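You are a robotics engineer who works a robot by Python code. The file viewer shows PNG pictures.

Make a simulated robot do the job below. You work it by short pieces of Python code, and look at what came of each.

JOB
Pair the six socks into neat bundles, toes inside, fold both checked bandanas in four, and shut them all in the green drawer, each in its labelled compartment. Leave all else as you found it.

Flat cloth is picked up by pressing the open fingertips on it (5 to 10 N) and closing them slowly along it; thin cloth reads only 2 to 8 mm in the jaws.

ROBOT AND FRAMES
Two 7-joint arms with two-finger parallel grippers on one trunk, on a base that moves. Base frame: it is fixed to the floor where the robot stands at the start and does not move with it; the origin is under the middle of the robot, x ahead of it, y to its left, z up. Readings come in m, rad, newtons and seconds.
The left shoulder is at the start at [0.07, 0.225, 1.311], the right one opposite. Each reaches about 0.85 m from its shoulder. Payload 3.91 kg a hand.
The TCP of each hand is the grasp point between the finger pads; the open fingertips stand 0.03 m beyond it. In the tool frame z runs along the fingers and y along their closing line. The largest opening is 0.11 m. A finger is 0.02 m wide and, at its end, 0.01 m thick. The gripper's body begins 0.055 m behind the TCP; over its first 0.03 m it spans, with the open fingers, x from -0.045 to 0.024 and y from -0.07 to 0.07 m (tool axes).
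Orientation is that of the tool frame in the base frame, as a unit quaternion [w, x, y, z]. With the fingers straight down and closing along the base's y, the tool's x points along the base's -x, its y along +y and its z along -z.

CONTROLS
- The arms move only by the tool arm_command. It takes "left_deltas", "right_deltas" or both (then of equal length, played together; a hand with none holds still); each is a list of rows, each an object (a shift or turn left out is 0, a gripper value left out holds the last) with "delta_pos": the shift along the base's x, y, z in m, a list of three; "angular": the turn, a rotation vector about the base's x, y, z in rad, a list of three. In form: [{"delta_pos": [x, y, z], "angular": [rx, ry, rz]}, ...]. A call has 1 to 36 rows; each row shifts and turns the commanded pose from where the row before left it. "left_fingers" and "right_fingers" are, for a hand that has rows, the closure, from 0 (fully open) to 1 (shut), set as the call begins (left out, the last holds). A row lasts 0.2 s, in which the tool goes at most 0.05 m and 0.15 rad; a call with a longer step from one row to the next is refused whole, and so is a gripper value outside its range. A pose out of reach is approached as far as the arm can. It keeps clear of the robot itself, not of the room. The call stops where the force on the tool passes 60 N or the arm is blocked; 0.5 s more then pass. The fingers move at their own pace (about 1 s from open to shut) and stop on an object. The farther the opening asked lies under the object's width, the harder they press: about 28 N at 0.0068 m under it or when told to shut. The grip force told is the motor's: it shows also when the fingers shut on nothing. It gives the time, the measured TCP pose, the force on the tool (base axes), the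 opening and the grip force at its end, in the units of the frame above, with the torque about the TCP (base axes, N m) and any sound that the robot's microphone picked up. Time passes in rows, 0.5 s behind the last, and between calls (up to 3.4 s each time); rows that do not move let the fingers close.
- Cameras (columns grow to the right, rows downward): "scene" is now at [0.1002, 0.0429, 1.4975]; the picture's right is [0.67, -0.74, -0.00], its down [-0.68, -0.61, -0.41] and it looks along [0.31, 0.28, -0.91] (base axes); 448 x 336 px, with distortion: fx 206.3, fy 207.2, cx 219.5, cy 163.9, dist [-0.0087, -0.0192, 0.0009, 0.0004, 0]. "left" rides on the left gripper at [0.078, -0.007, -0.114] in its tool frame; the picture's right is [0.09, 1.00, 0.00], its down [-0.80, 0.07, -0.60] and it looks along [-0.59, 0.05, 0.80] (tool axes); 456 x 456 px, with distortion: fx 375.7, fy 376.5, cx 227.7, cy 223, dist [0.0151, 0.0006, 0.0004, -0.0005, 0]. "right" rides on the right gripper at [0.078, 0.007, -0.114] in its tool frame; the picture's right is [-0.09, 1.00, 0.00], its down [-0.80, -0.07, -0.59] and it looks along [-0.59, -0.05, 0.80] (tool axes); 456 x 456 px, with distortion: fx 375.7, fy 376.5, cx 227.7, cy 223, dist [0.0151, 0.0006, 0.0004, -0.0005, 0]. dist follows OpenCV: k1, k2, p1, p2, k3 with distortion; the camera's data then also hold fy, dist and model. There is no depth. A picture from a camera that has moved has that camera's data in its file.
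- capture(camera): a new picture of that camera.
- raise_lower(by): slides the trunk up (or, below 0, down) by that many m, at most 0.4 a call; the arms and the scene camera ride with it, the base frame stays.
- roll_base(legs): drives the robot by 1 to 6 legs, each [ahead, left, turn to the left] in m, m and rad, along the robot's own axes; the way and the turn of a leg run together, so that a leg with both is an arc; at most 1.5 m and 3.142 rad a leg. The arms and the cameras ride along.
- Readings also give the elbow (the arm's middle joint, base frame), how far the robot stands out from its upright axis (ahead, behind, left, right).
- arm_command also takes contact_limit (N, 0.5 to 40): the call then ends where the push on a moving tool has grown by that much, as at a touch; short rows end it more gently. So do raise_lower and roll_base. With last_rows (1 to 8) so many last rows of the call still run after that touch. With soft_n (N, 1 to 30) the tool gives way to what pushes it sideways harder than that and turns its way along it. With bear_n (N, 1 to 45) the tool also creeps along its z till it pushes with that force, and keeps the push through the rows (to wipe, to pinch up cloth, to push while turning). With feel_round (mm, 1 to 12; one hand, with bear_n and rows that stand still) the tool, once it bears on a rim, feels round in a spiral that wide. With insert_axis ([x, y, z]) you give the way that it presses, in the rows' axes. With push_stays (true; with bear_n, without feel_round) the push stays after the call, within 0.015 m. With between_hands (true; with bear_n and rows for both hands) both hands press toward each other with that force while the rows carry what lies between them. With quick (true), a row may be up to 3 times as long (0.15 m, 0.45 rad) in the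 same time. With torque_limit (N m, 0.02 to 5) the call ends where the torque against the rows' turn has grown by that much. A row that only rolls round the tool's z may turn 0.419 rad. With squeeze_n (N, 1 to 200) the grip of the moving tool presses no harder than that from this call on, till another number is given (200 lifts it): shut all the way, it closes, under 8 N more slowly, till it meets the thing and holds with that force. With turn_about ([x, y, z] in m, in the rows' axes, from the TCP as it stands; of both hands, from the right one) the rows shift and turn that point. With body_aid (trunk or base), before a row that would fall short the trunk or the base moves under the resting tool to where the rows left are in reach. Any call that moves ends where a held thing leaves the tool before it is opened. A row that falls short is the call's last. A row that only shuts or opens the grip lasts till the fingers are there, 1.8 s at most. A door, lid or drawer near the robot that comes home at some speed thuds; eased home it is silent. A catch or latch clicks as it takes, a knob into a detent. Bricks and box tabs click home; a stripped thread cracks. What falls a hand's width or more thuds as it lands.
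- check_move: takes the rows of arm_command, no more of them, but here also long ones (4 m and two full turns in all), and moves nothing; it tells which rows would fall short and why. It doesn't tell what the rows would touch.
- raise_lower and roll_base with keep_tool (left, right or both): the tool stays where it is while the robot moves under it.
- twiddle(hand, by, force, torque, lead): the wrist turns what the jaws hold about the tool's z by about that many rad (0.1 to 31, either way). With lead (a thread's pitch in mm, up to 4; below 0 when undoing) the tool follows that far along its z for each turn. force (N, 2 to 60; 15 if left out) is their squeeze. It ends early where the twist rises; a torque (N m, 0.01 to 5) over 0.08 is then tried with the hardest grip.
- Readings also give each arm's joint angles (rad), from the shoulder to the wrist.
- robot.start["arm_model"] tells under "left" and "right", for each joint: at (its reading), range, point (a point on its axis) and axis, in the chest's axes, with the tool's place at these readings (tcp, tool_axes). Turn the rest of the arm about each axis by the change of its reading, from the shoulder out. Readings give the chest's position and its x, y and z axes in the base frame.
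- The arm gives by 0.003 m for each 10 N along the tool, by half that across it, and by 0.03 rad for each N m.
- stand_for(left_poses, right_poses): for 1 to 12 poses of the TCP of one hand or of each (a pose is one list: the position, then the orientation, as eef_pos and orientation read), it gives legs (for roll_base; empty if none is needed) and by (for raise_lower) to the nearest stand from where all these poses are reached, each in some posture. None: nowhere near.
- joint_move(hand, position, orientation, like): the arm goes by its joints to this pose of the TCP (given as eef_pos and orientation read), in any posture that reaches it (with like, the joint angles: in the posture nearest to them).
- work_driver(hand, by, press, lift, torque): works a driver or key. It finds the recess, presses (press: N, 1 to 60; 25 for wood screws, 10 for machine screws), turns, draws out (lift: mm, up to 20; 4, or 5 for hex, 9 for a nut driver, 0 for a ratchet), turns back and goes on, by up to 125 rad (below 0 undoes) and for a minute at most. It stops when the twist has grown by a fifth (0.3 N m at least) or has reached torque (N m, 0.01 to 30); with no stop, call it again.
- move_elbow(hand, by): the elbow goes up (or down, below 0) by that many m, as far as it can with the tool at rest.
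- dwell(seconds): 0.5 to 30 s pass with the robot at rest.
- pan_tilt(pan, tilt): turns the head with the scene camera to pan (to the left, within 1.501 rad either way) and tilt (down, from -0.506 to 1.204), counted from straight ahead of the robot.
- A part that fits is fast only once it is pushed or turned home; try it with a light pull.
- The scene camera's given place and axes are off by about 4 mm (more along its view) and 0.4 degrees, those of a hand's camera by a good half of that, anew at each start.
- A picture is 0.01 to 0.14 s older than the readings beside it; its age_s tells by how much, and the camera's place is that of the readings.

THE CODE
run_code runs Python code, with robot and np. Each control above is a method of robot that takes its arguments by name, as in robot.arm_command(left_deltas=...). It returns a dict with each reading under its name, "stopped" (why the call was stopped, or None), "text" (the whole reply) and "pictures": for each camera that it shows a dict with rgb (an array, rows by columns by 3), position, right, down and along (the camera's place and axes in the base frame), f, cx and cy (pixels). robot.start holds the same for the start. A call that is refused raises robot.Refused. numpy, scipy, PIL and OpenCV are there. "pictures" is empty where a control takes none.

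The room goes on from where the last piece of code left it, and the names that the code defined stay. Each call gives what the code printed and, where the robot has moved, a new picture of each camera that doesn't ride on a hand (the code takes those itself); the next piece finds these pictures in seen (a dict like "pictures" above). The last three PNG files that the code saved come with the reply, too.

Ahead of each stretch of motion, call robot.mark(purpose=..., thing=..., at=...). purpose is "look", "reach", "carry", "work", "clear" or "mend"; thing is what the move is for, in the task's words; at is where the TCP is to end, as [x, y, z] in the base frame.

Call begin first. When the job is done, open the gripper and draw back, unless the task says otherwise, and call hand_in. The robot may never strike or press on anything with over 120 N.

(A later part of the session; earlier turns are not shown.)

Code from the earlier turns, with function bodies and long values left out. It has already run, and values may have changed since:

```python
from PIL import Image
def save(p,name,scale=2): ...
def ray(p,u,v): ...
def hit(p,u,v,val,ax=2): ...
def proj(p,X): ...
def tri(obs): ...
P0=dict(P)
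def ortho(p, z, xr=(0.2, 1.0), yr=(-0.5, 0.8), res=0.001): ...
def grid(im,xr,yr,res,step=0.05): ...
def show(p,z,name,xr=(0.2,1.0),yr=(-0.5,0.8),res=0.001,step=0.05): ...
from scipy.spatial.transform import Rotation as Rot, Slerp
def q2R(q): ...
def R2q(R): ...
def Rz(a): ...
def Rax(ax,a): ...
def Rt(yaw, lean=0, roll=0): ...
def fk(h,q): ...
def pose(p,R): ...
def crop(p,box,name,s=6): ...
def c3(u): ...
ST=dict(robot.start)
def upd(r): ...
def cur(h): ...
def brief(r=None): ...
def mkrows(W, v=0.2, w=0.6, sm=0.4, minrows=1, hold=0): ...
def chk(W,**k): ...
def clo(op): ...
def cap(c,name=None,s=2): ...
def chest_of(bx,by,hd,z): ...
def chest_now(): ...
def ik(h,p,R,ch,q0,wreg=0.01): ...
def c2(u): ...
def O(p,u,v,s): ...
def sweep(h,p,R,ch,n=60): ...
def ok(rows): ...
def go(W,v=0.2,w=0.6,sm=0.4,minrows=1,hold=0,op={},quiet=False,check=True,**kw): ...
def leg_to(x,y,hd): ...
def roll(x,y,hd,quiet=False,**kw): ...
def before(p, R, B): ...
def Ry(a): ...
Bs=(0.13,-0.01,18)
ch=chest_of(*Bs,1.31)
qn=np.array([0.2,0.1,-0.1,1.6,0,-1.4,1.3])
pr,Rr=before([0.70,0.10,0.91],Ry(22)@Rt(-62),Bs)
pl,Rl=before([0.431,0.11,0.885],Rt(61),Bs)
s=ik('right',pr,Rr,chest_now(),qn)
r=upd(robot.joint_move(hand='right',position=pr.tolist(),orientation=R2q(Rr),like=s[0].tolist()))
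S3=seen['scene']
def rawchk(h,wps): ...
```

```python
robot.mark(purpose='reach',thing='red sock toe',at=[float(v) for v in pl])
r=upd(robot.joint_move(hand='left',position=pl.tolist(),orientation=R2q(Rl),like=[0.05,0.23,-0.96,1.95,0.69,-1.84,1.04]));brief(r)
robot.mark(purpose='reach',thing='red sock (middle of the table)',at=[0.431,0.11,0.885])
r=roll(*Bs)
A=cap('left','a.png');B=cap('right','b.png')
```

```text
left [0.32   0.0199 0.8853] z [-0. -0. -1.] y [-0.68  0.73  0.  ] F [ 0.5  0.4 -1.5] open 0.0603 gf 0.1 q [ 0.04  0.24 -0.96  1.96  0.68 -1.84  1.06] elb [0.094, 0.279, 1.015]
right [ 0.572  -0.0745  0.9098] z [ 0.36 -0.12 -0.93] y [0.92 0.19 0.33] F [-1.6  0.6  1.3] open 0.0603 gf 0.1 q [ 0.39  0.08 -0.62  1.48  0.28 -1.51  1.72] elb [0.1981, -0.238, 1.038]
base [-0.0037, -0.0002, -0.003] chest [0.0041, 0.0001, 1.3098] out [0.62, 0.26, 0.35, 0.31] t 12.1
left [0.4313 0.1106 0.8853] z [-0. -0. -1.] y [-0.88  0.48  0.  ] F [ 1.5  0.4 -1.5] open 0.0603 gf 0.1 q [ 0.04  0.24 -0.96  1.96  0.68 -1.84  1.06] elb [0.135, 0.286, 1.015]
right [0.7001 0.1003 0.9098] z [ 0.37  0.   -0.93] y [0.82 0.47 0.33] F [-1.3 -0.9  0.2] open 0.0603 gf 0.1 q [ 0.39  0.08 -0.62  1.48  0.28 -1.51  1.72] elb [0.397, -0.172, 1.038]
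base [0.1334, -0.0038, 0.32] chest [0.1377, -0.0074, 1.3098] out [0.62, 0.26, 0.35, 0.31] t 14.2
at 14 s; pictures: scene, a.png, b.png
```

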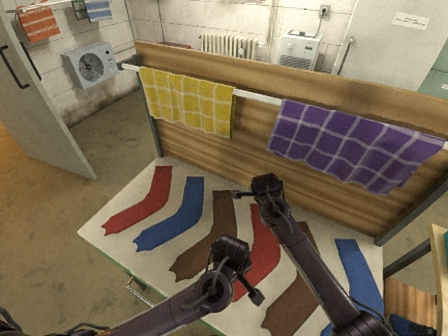

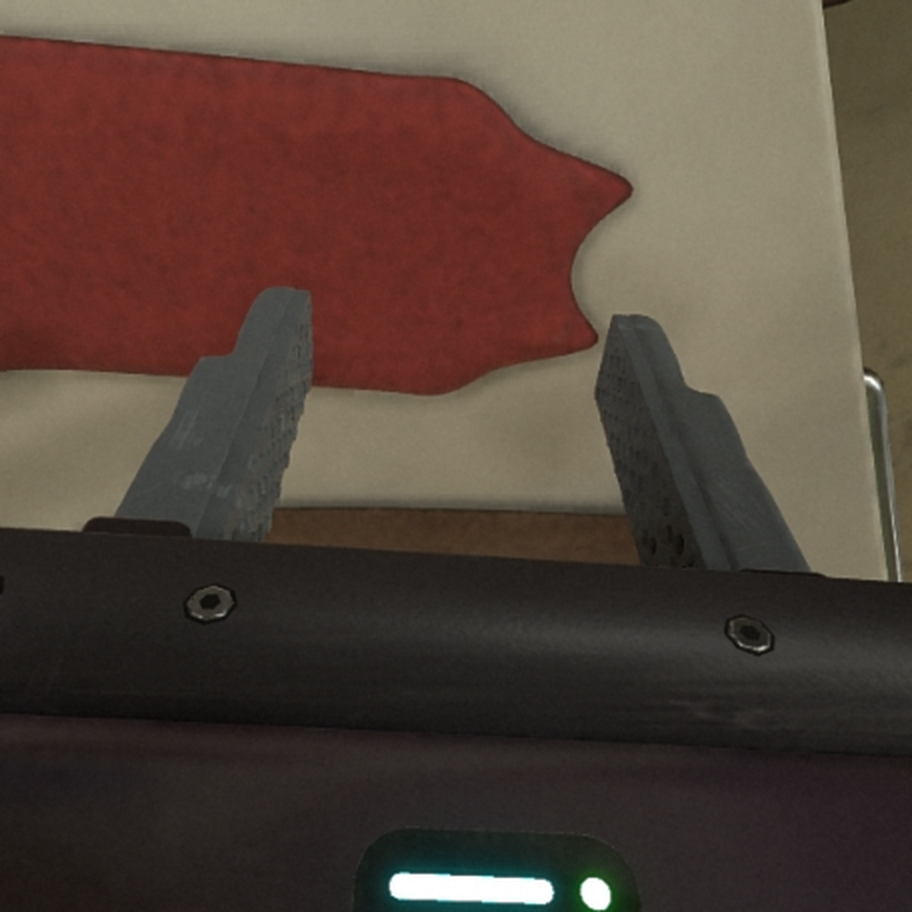

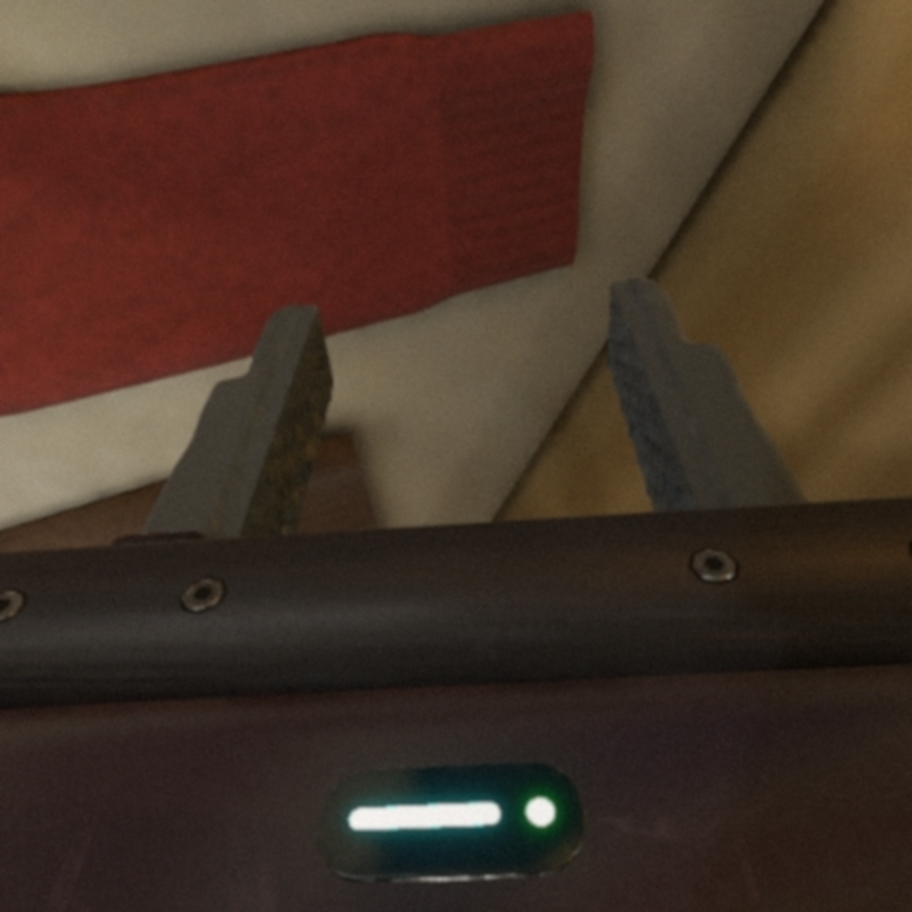

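```python
S4=seen['scene']
def H(p,u,v,z,s=2): return hit(p,(u+0.5)/s-0.5,(v+0.5)/s-0.5,z)
for z in [0.80,0.805]:
    print(z,'toe',[H(A,u,v,z)[:2] for u,v in[(632,187),(597,340),(572,270),(460,79),(440,394)]])
    print(z,'cuff',[H(B,u,v,z)[:2] for u,v in[(592,14),(576,262),(440,36),(445,300)]])
for l in ['left','right']:
    p=A if l=='left' else B;t,R=cur(l)
    print(l,[(proj(p,t+R@np.array([sx*0.01,sy*0.0302,0.03]))[0]*2).round() for sy in(-1,1) for sx in (1,-1)])
xr=(0.33,0.85);yr=(-0.02,0.70)
show(S4,0.802,'a.png',xr,yr,0.0005)
im=ortho(S3,0.802,xr,yr,0.0005)//2
ia=ortho(A,0.802,xr,yr,0.0005);ib=ortho(B,0.802,xr,yr,0.0005);ic=ortho(P0['left'],0.802,xr,yr,0.0005)
ia[:,:900]=ic[:,:900];ia[:400]=ib[:400]
Image.fromarray(grid(im+ia//2,xr,yr,0.0005)).save('b.png')
```

```text
0.8 toe [array([0.3826, 0.1157]), array([0.4046, 0.1551]), array([0.4043, 0.1311]), array([0.4134, 0.0739]), array([0.4552, 0.1533])]
0.8 cuff [array([0.7605, 0.1612]), array([0.7984, 0.0917]), array([0.7204, 0.1417]), array([0.7555, 0.067 ])]
0.805 toe [array([0.383 , 0.1138]), array([0.4045, 0.1522]), array([0.4042, 0.1288]), array([0.4131, 0.073 ]), array([0.4538, 0.1505])]
0.805 cuff [array([0.7572, 0.1615]), array([0.7942, 0.0937]), array([0.7182, 0.1425]), array([0.7524, 0.0696])]
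left [array([311., 284.]), array([314., 369.]), array([602., 308.]), array([584., 389.])]
right [array([307., 308.]), array([326., 389.]), array([596., 284.]), array([594., 368.])]
at 14 s; pictures: a.png, b.png
```

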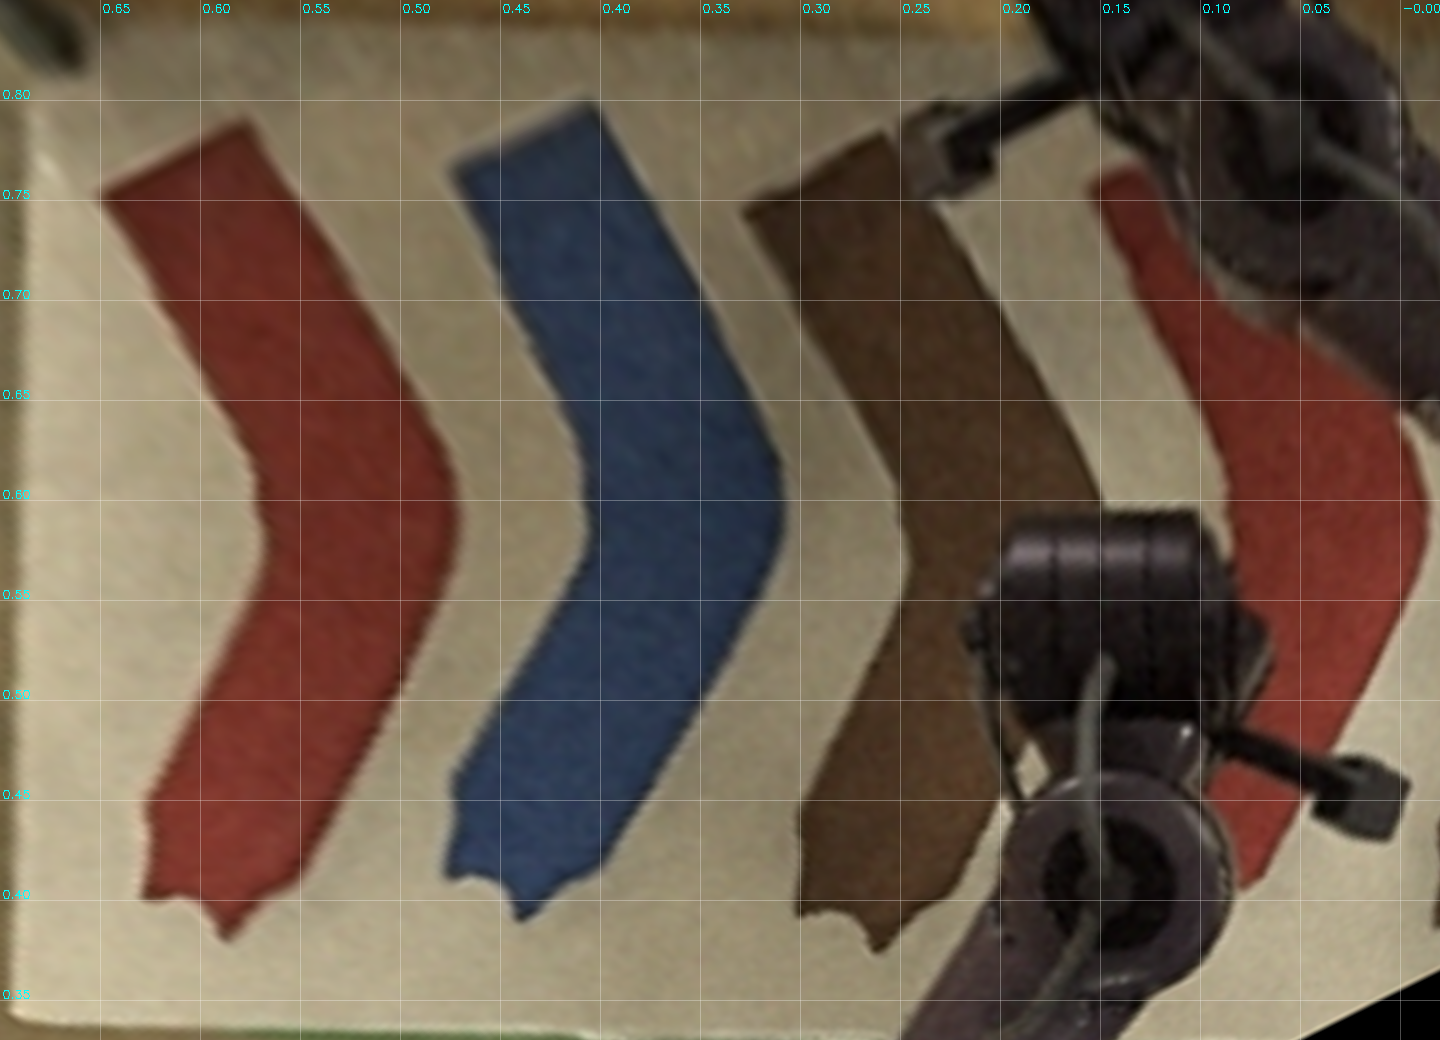

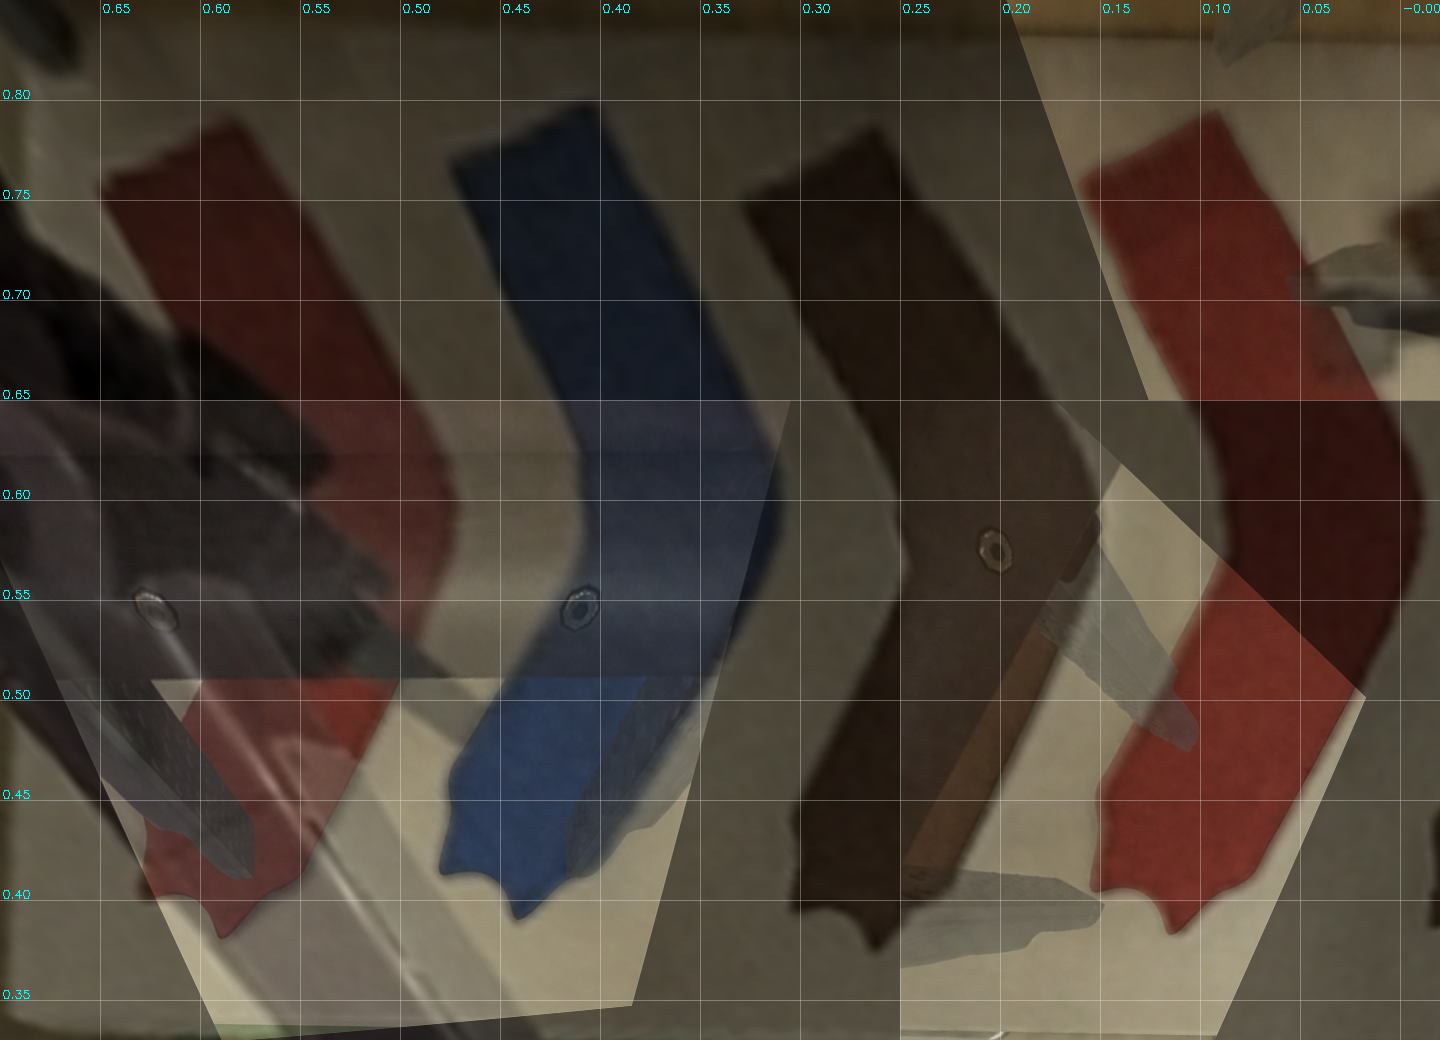

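```python
Z=lambda n:[{'delta_pos':[0,0,0]}]*n
def bear(hands,n=7,rows=4,**kw):
    r=upd(robot.arm_command(**{h+'_deltas':Z(rows) for h in hands},bear_n=n,**kw));brief(r);return r
robot.mark(purpose='reach',thing='red sock cuff and toe',at=[0.737,0.107,0.833])
r=go({'right':[([0.735,0.107,0.862],Ry(3)@Rt(-62)),([0.737,0.107,0.840],Rt(-62))],'left':[([0.439,0.109,0.86],Rt(61)),([0.439,0.109,0.840],None)]},v=[0.12,0.06])
r=bear(['left','right'],7,4)
A=cap('left','a.png');B=cap('right','b.png')
```

```text
> left joints allow a turn about the tool's z of: [1.047, -2.443]
  > right joints allow a turn about the tool's z of: [0.698, -5.76]
left [0.4388 0.109  0.84  ] z [-0. -0. -1.] y [-0.88  0.48  0.  ] F [ 1.  -0.4  0. ] open 0.0603 gf 0.0 q [-0.02  0.16 -0.9   1.82  0.67 -1.7   0.98] elb [0.124, 0.26, 1.011]
right [0.7367 0.1075 0.84  ] z [ 0.  0. -1.] y [0.88 0.47 0.  ] F [-0.3 -1.   2.2] open 0.0603 gf 0.1 q [ 0.63 -0.18 -0.22  0.83  0.13 -1.48  1.56] elb [0.433, -0.087, 1.084]
base [0.1335, -0.0039, 0.32] chest [0.138, -0.0073, 1.3098] out [0.67, 0.26, 0.33, 0.29] t 15.9
  > left joints allow a turn about the tool's z of: [4.538, -2.618]
  > right joints allow a turn about the tool's z of: [0.698, -5.76]
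left [0.4391 0.109  0.8324] z [ 0. -0. -1.] y [-0.88  0.48 -0.  ] F [-0.3  2.   7.5] open 0.0603 gf 0.0 q [-0.04  0.15 -0.88  1.8   0.67 -1.68  0.97] elb [0.121, 0.255, 1.011]
right [0.7369 0.1075 0.8354] z [ 0. -0. -1.] y [0.88 0.47 0.  ] F [-1.2 -0.7  2.4] open 0.0603 gf 0.1 q [ 0.64 -0.18 -0.22  0.8   0.13 -1.46  1.56] elb [0.435, -0.086, 1.086]
base [0.1335, -0.0039, 0.32] chest [0.1373, -0.0073, 1.31] out [0.67, 0.26, 0.32, 0.29] t 16.9
at 17 s; pictures: scene, a.png, b.png
```

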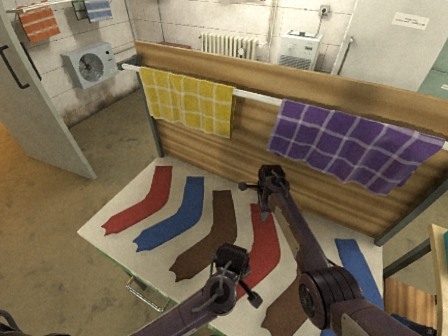

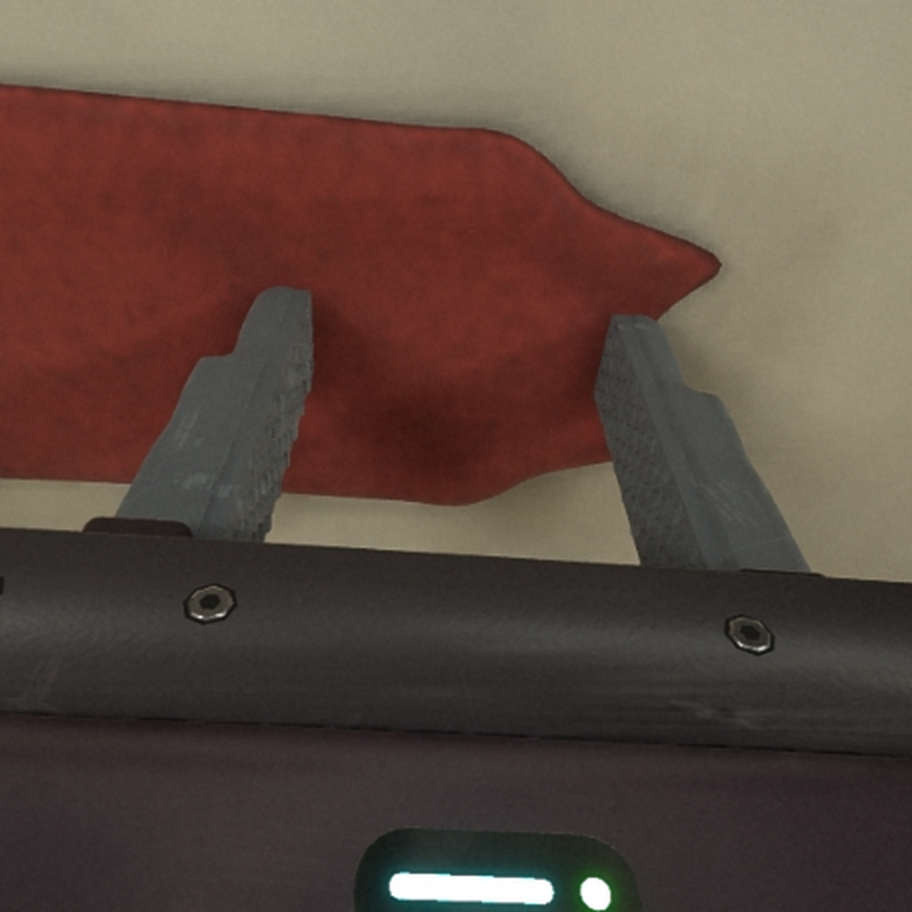

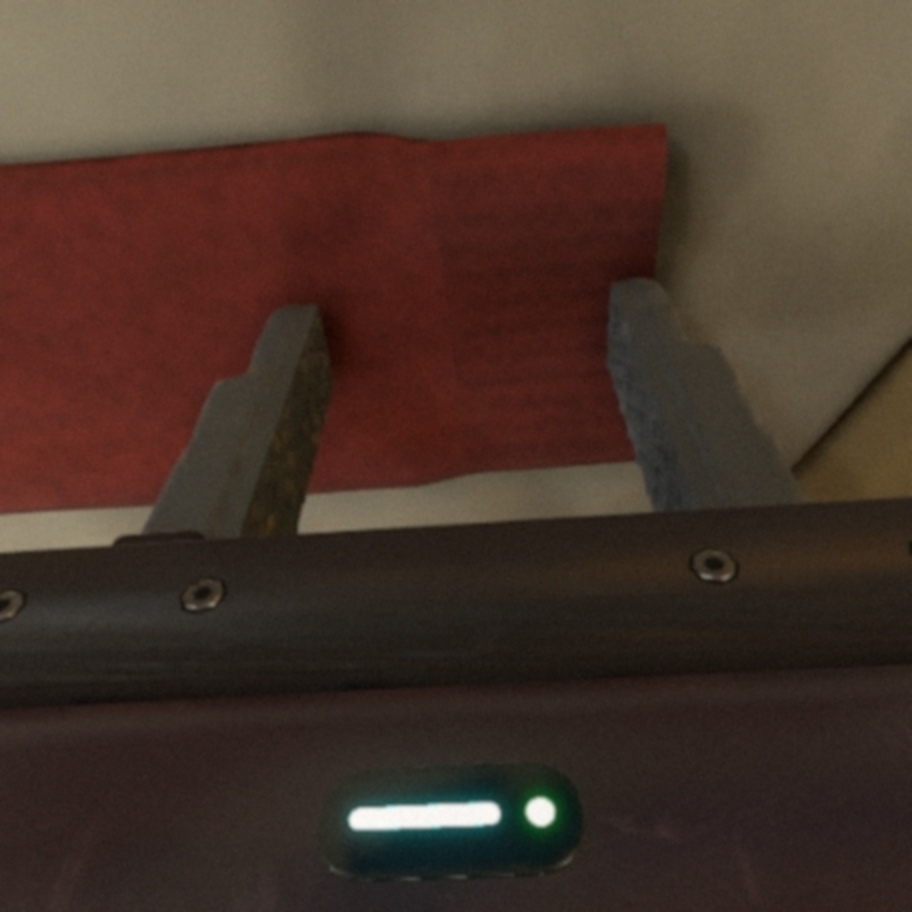

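```python
r=bear(['left','right'],7,4)
if ST['right_ft_force'][2]>5:
    r=bear(['left','right'],7,8,left_fingers=1.0,right_fingers=1.0,squeeze_n=20)
A=cap('left','a.png');B=cap('right','b.png')
```

```text
> left joints allow a turn about the tool's z of: [1.571, -2.443]
  > right joints allow a turn about the tool's z of: [0.698, -5.76]
left [0.439  0.1089 0.8324] z [ 0. -0. -1.] y [-0.88  0.48 -0.  ] F [0.5 2.4 6. ] open 0.0603 gf 0.0 q [-0.04  0.15 -0.88  1.79  0.67 -1.67  0.97] elb [0.122, 0.255, 1.011]
right [0.737  0.1075 0.8325] z [ 0. -0. -1.] y [0.88 0.47 0.  ] F [-2.2 -0.6  5.9] open 0.0603 gf 0.1 q [ 0.65 -0.18 -0.21  0.78  0.12 -1.44  1.55] elb [0.436, -0.085, 1.087]
base [0.1335, -0.0038, 0.32] chest [0.1362, -0.0075, 1.3099] out [0.67, 0.26, 0.32, 0.29] t 18.0
  > left joints allow a turn about the tool's z of: [4.538, -2.618]
  > right joints allow a turn about the tool's z of: [0.698, -5.76]
left [0.4407 0.1084 0.8324] z [ 0.01 -0.   -1.  ] y [-0.87  0.48 -0.01] F [ 6.9 -0.2  7.9] open 0.0044 gf 18.1 q [-0.04  0.15 -0.88  1.79  0.67 -1.66  0.97] elb [0.122, 0.255, 1.011]
right [0.737  0.1075 0.8325] z [-0.01  0.   -1.  ] y [ 0.88  0.47 -0.  ] F [-4.7  0.9  6.8] open 0.0044 gf 17.8 q [ 0.65 -0.18 -0.2   0.78  0.12 -1.45  1.55] elb [0.437, -0.084, 1.088]
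base [0.1335, -0.0039, 0.32] chest [0.1364, -0.0077, 1.3099] out [0.67, 0.26, 0.32, 0.29] t 22.0
at 22 s; pictures: scene, a.png, b.png
```

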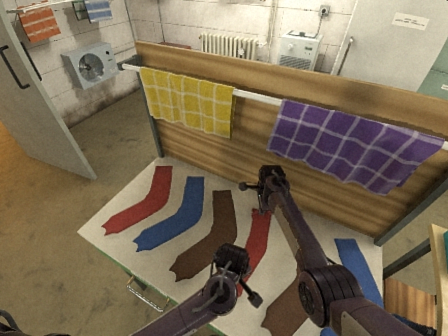

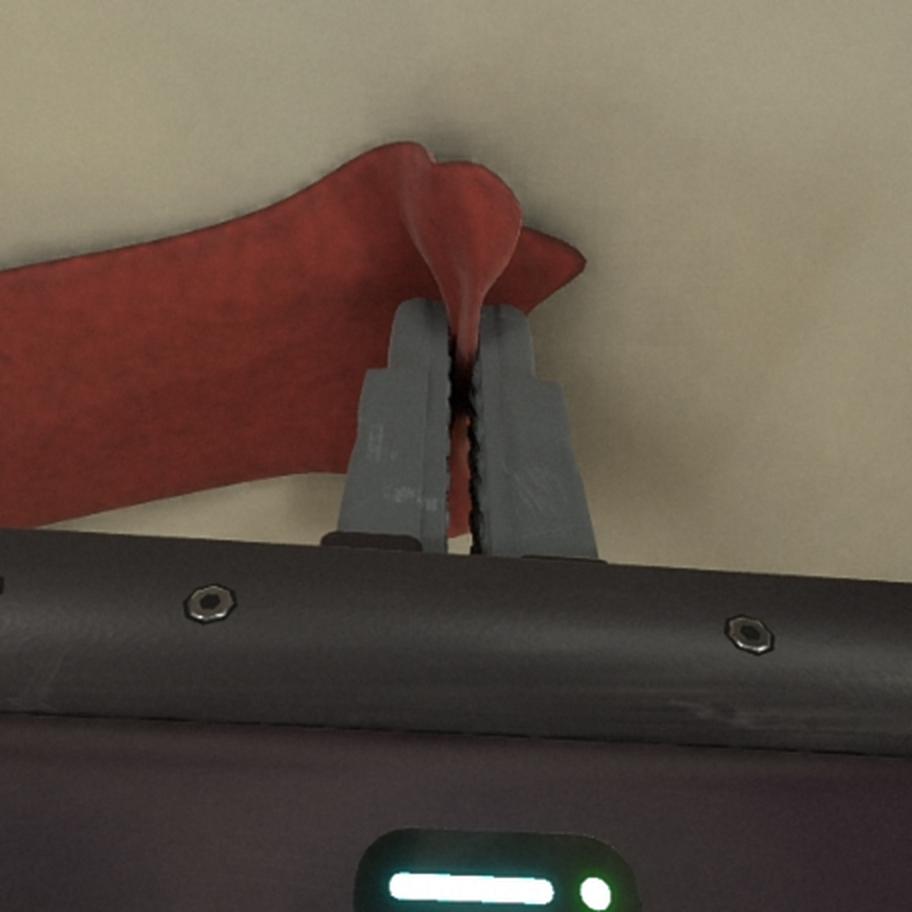

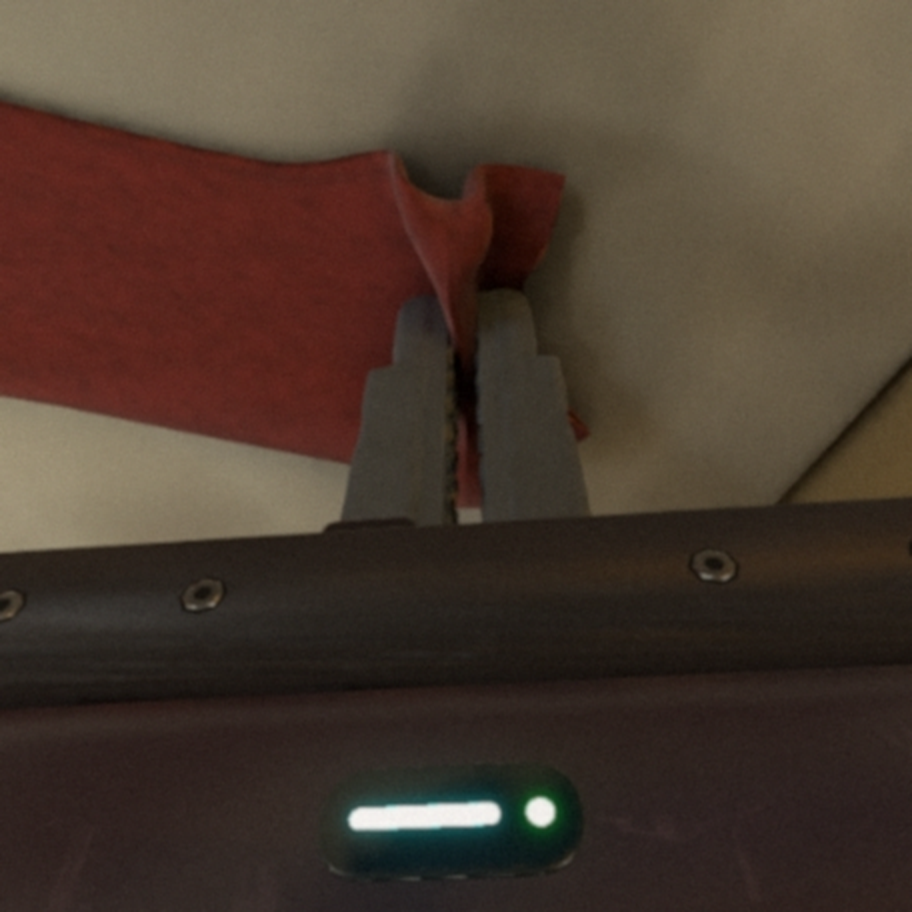

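```python
def T(p,R): return (np.array(p,float)-0.03*R[:,2],R)   # pose by fingertip point
def tip(h): p,R=cur(h); return p+0.03*R[:,2]
robot.mark(purpose='carry',thing='red sock onto its mate',at=[0.668,0.097,0.94])
r=go({'right':[T([0.715,0.10,0.83],Ry(6)@Rt(-62)),T([0.685,0.097,0.91],Ry(24)@Rt(-62))],'left':[T([0.447,0.10,0.83],Ry(2)@Rt(61)),T([0.428,0.097,0.91],Ry(10)@Rt(61))]},v=0.12)
A=cap('left','a.png');B=cap('right','b.png');cap('scene','c.png',3);
```

```text
> left joints allow a turn about the tool's z of: [1.047, -1.92]
  > right joints allow a turn about the tool's z of: [2.269, -6.283]
left [0.4216 0.0977 0.9353] z [ 0.16  0.   -0.99] y [-0.86  0.48 -0.14] F [ 1.5  0.9 -1. ] open 0.0044 gf 17.2 q [ 0.15  0.36 -1.14  2.16  0.67 -1.83  1.26] elb [0.148, 0.328, 1.028]
right [0.6726 0.0971 0.9346] z [ 0.41 -0.   -0.91] y [0.8  0.47 0.36] F [-1.2 -1.4 -1. ] open 0.0044 gf 17.2 q [ 0.38  0.17 -0.74  1.63  0.37 -1.59  1.75] elb [0.399, -0.196, 1.038]
base [0.1335, -0.0039, 0.32] chest [0.1373, -0.0074, 1.3098] out [0.58, 0.26, 0.38, 0.33] t 24.2
at 25 s; pictures: scene, a.png, b.png, c.png
```

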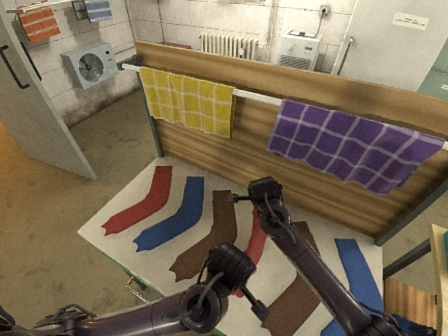

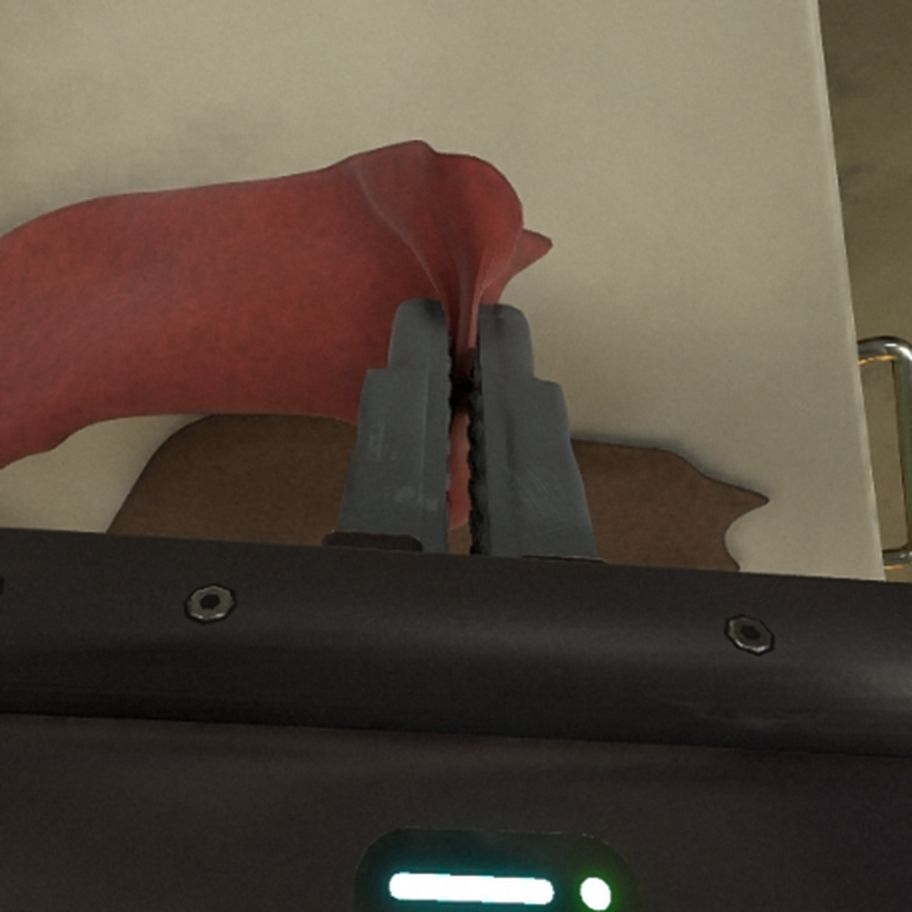

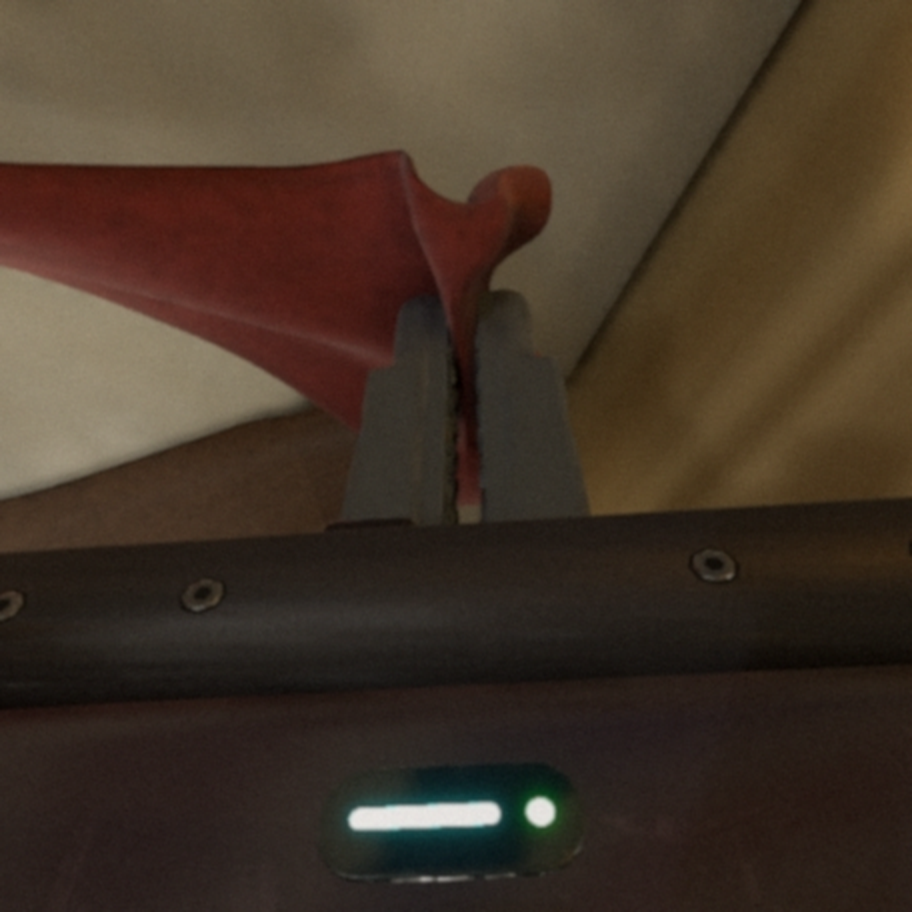

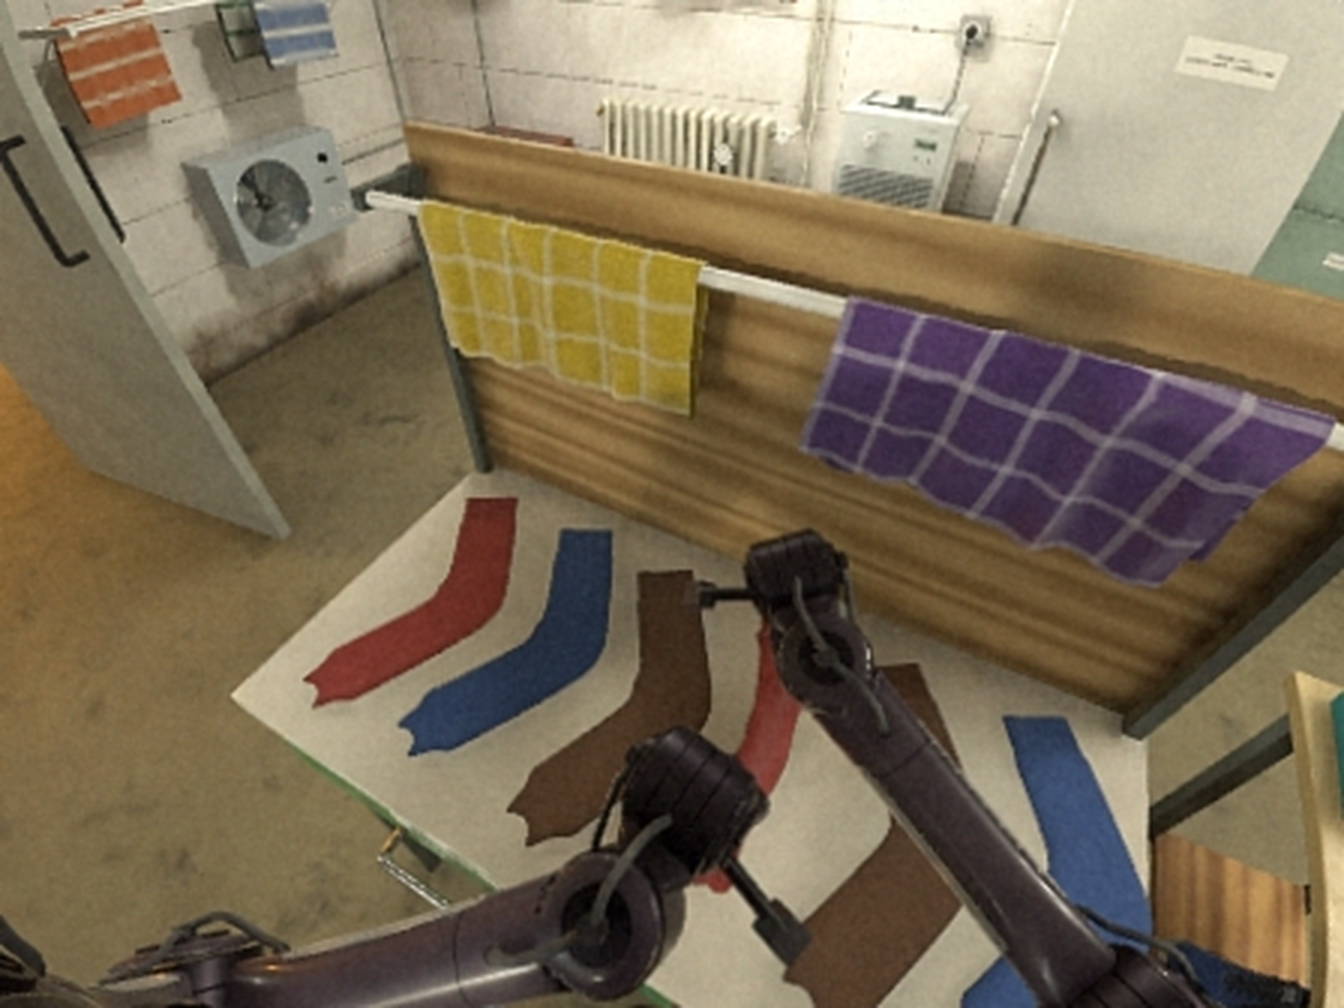

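```python
S5=seen['scene']
crop(S5,(215,185,305,305),'a.png',8)
for z in [0.83,0.86,0.9]:
    print(z,[H(S5,u,v,z,3)[:2].round(3) for u,v in[(800,712),(783,785),(757,690),(740,750)]])
print('door',H(S5,289,535,0,3),H(S5,90,470,0,3))
show(S5,0.803,'b.png',(0.33,0.85),(-0.36,0.36),0.0005,0.05)
```

```text
0.83 [array([0.631, 0.05 ]), array([0.544, 0.041]), array([0.635, 0.105]), array([0.558, 0.096])]
0.86 [array([0.615, 0.05 ]), array([0.531, 0.041]), array([0.618, 0.102]), array([0.545, 0.094])]
0.9 [array([0.594, 0.049]), array([0.515, 0.041]), array([0.597, 0.099]), array([0.528, 0.091])]
door [0.9016 1.7379 0.    ] [0.7779 2.6858 0.    ]
at 25 s; pictures: a.png, b.png
```

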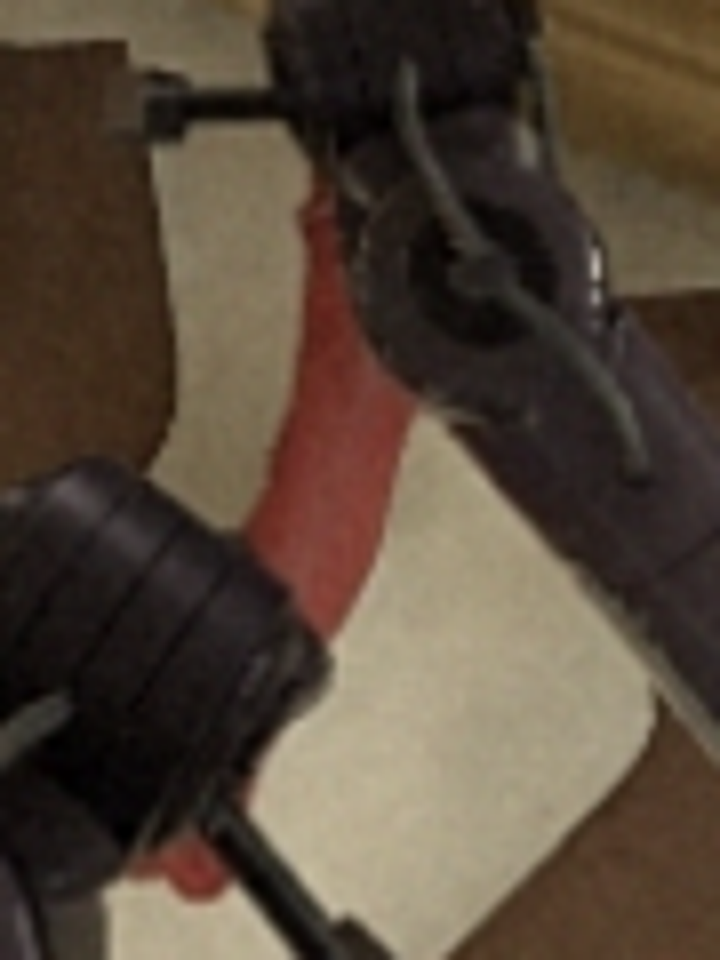

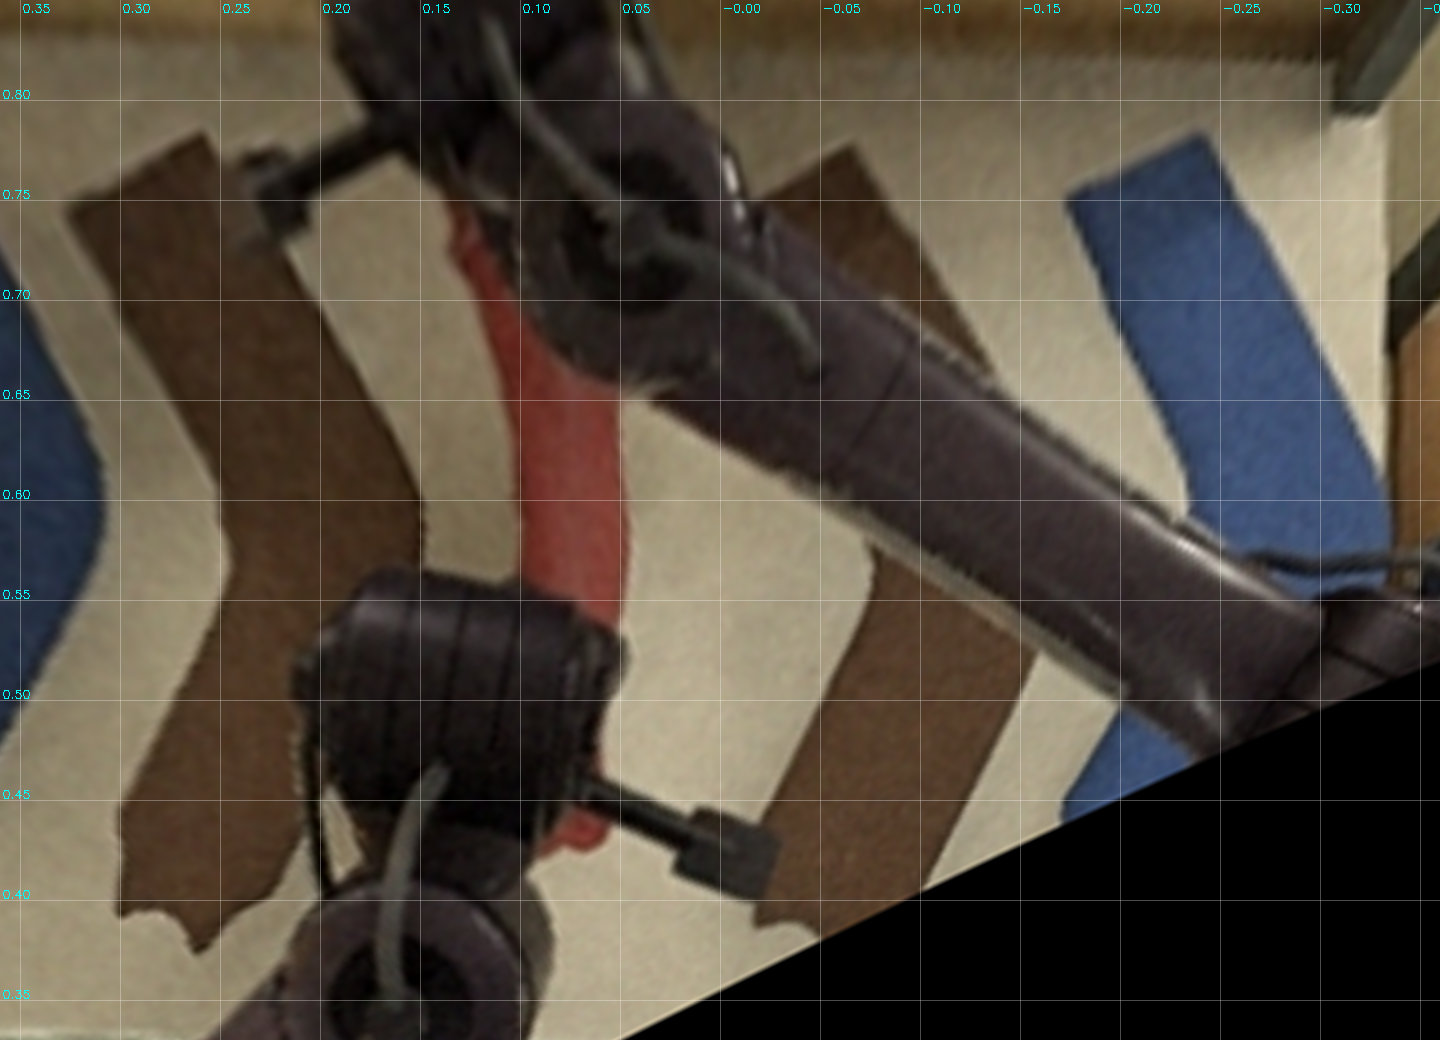

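```python
robot.mark(purpose='carry',thing='red sock onto its mate',at=[0.69,0.53,0.935])
r=roll(0.153,0.428,18.3)
A=cap('left','a.png');B=cap('right','b.png');S=cap('scene')
show(S,0.803,'c.png',(0.33,0.85),(0.0,0.72),0.0005,0.05)
print(tip('left'),tip('right'))
```

```text
left [0.4408 0.5321 0.9358] z [ 0.16  0.   -0.99] y [-0.86  0.48 -0.14] F [ 3.2  2.1 -1.2] open 0.0044 gf 17.3 q [ 0.15  0.37 -1.14  2.16  0.67 -1.83  1.26] elb [0.167, 0.763, 1.028]
right [0.6921 0.5314 0.9344] z [ 0.41  0.   -0.91] y [0.8  0.47 0.36] F [-2.3  1.1 -0.8] open 0.0044 gf 17.5 q [ 0.38  0.17 -0.74  1.63  0.37 -1.59  1.75] elb [0.42, 0.239, 1.038]
base [0.1541, 0.4289, 0.325] chest [0.1574, 0.4255, 1.3099] out [0.58, 0.26, 0.38, 0.33] t 27.4
[0.4456 0.5322 0.9062] [0.7044 0.5315 0.9071]
at 28 s; pictures: scene, a.png, b.png, c.png
```

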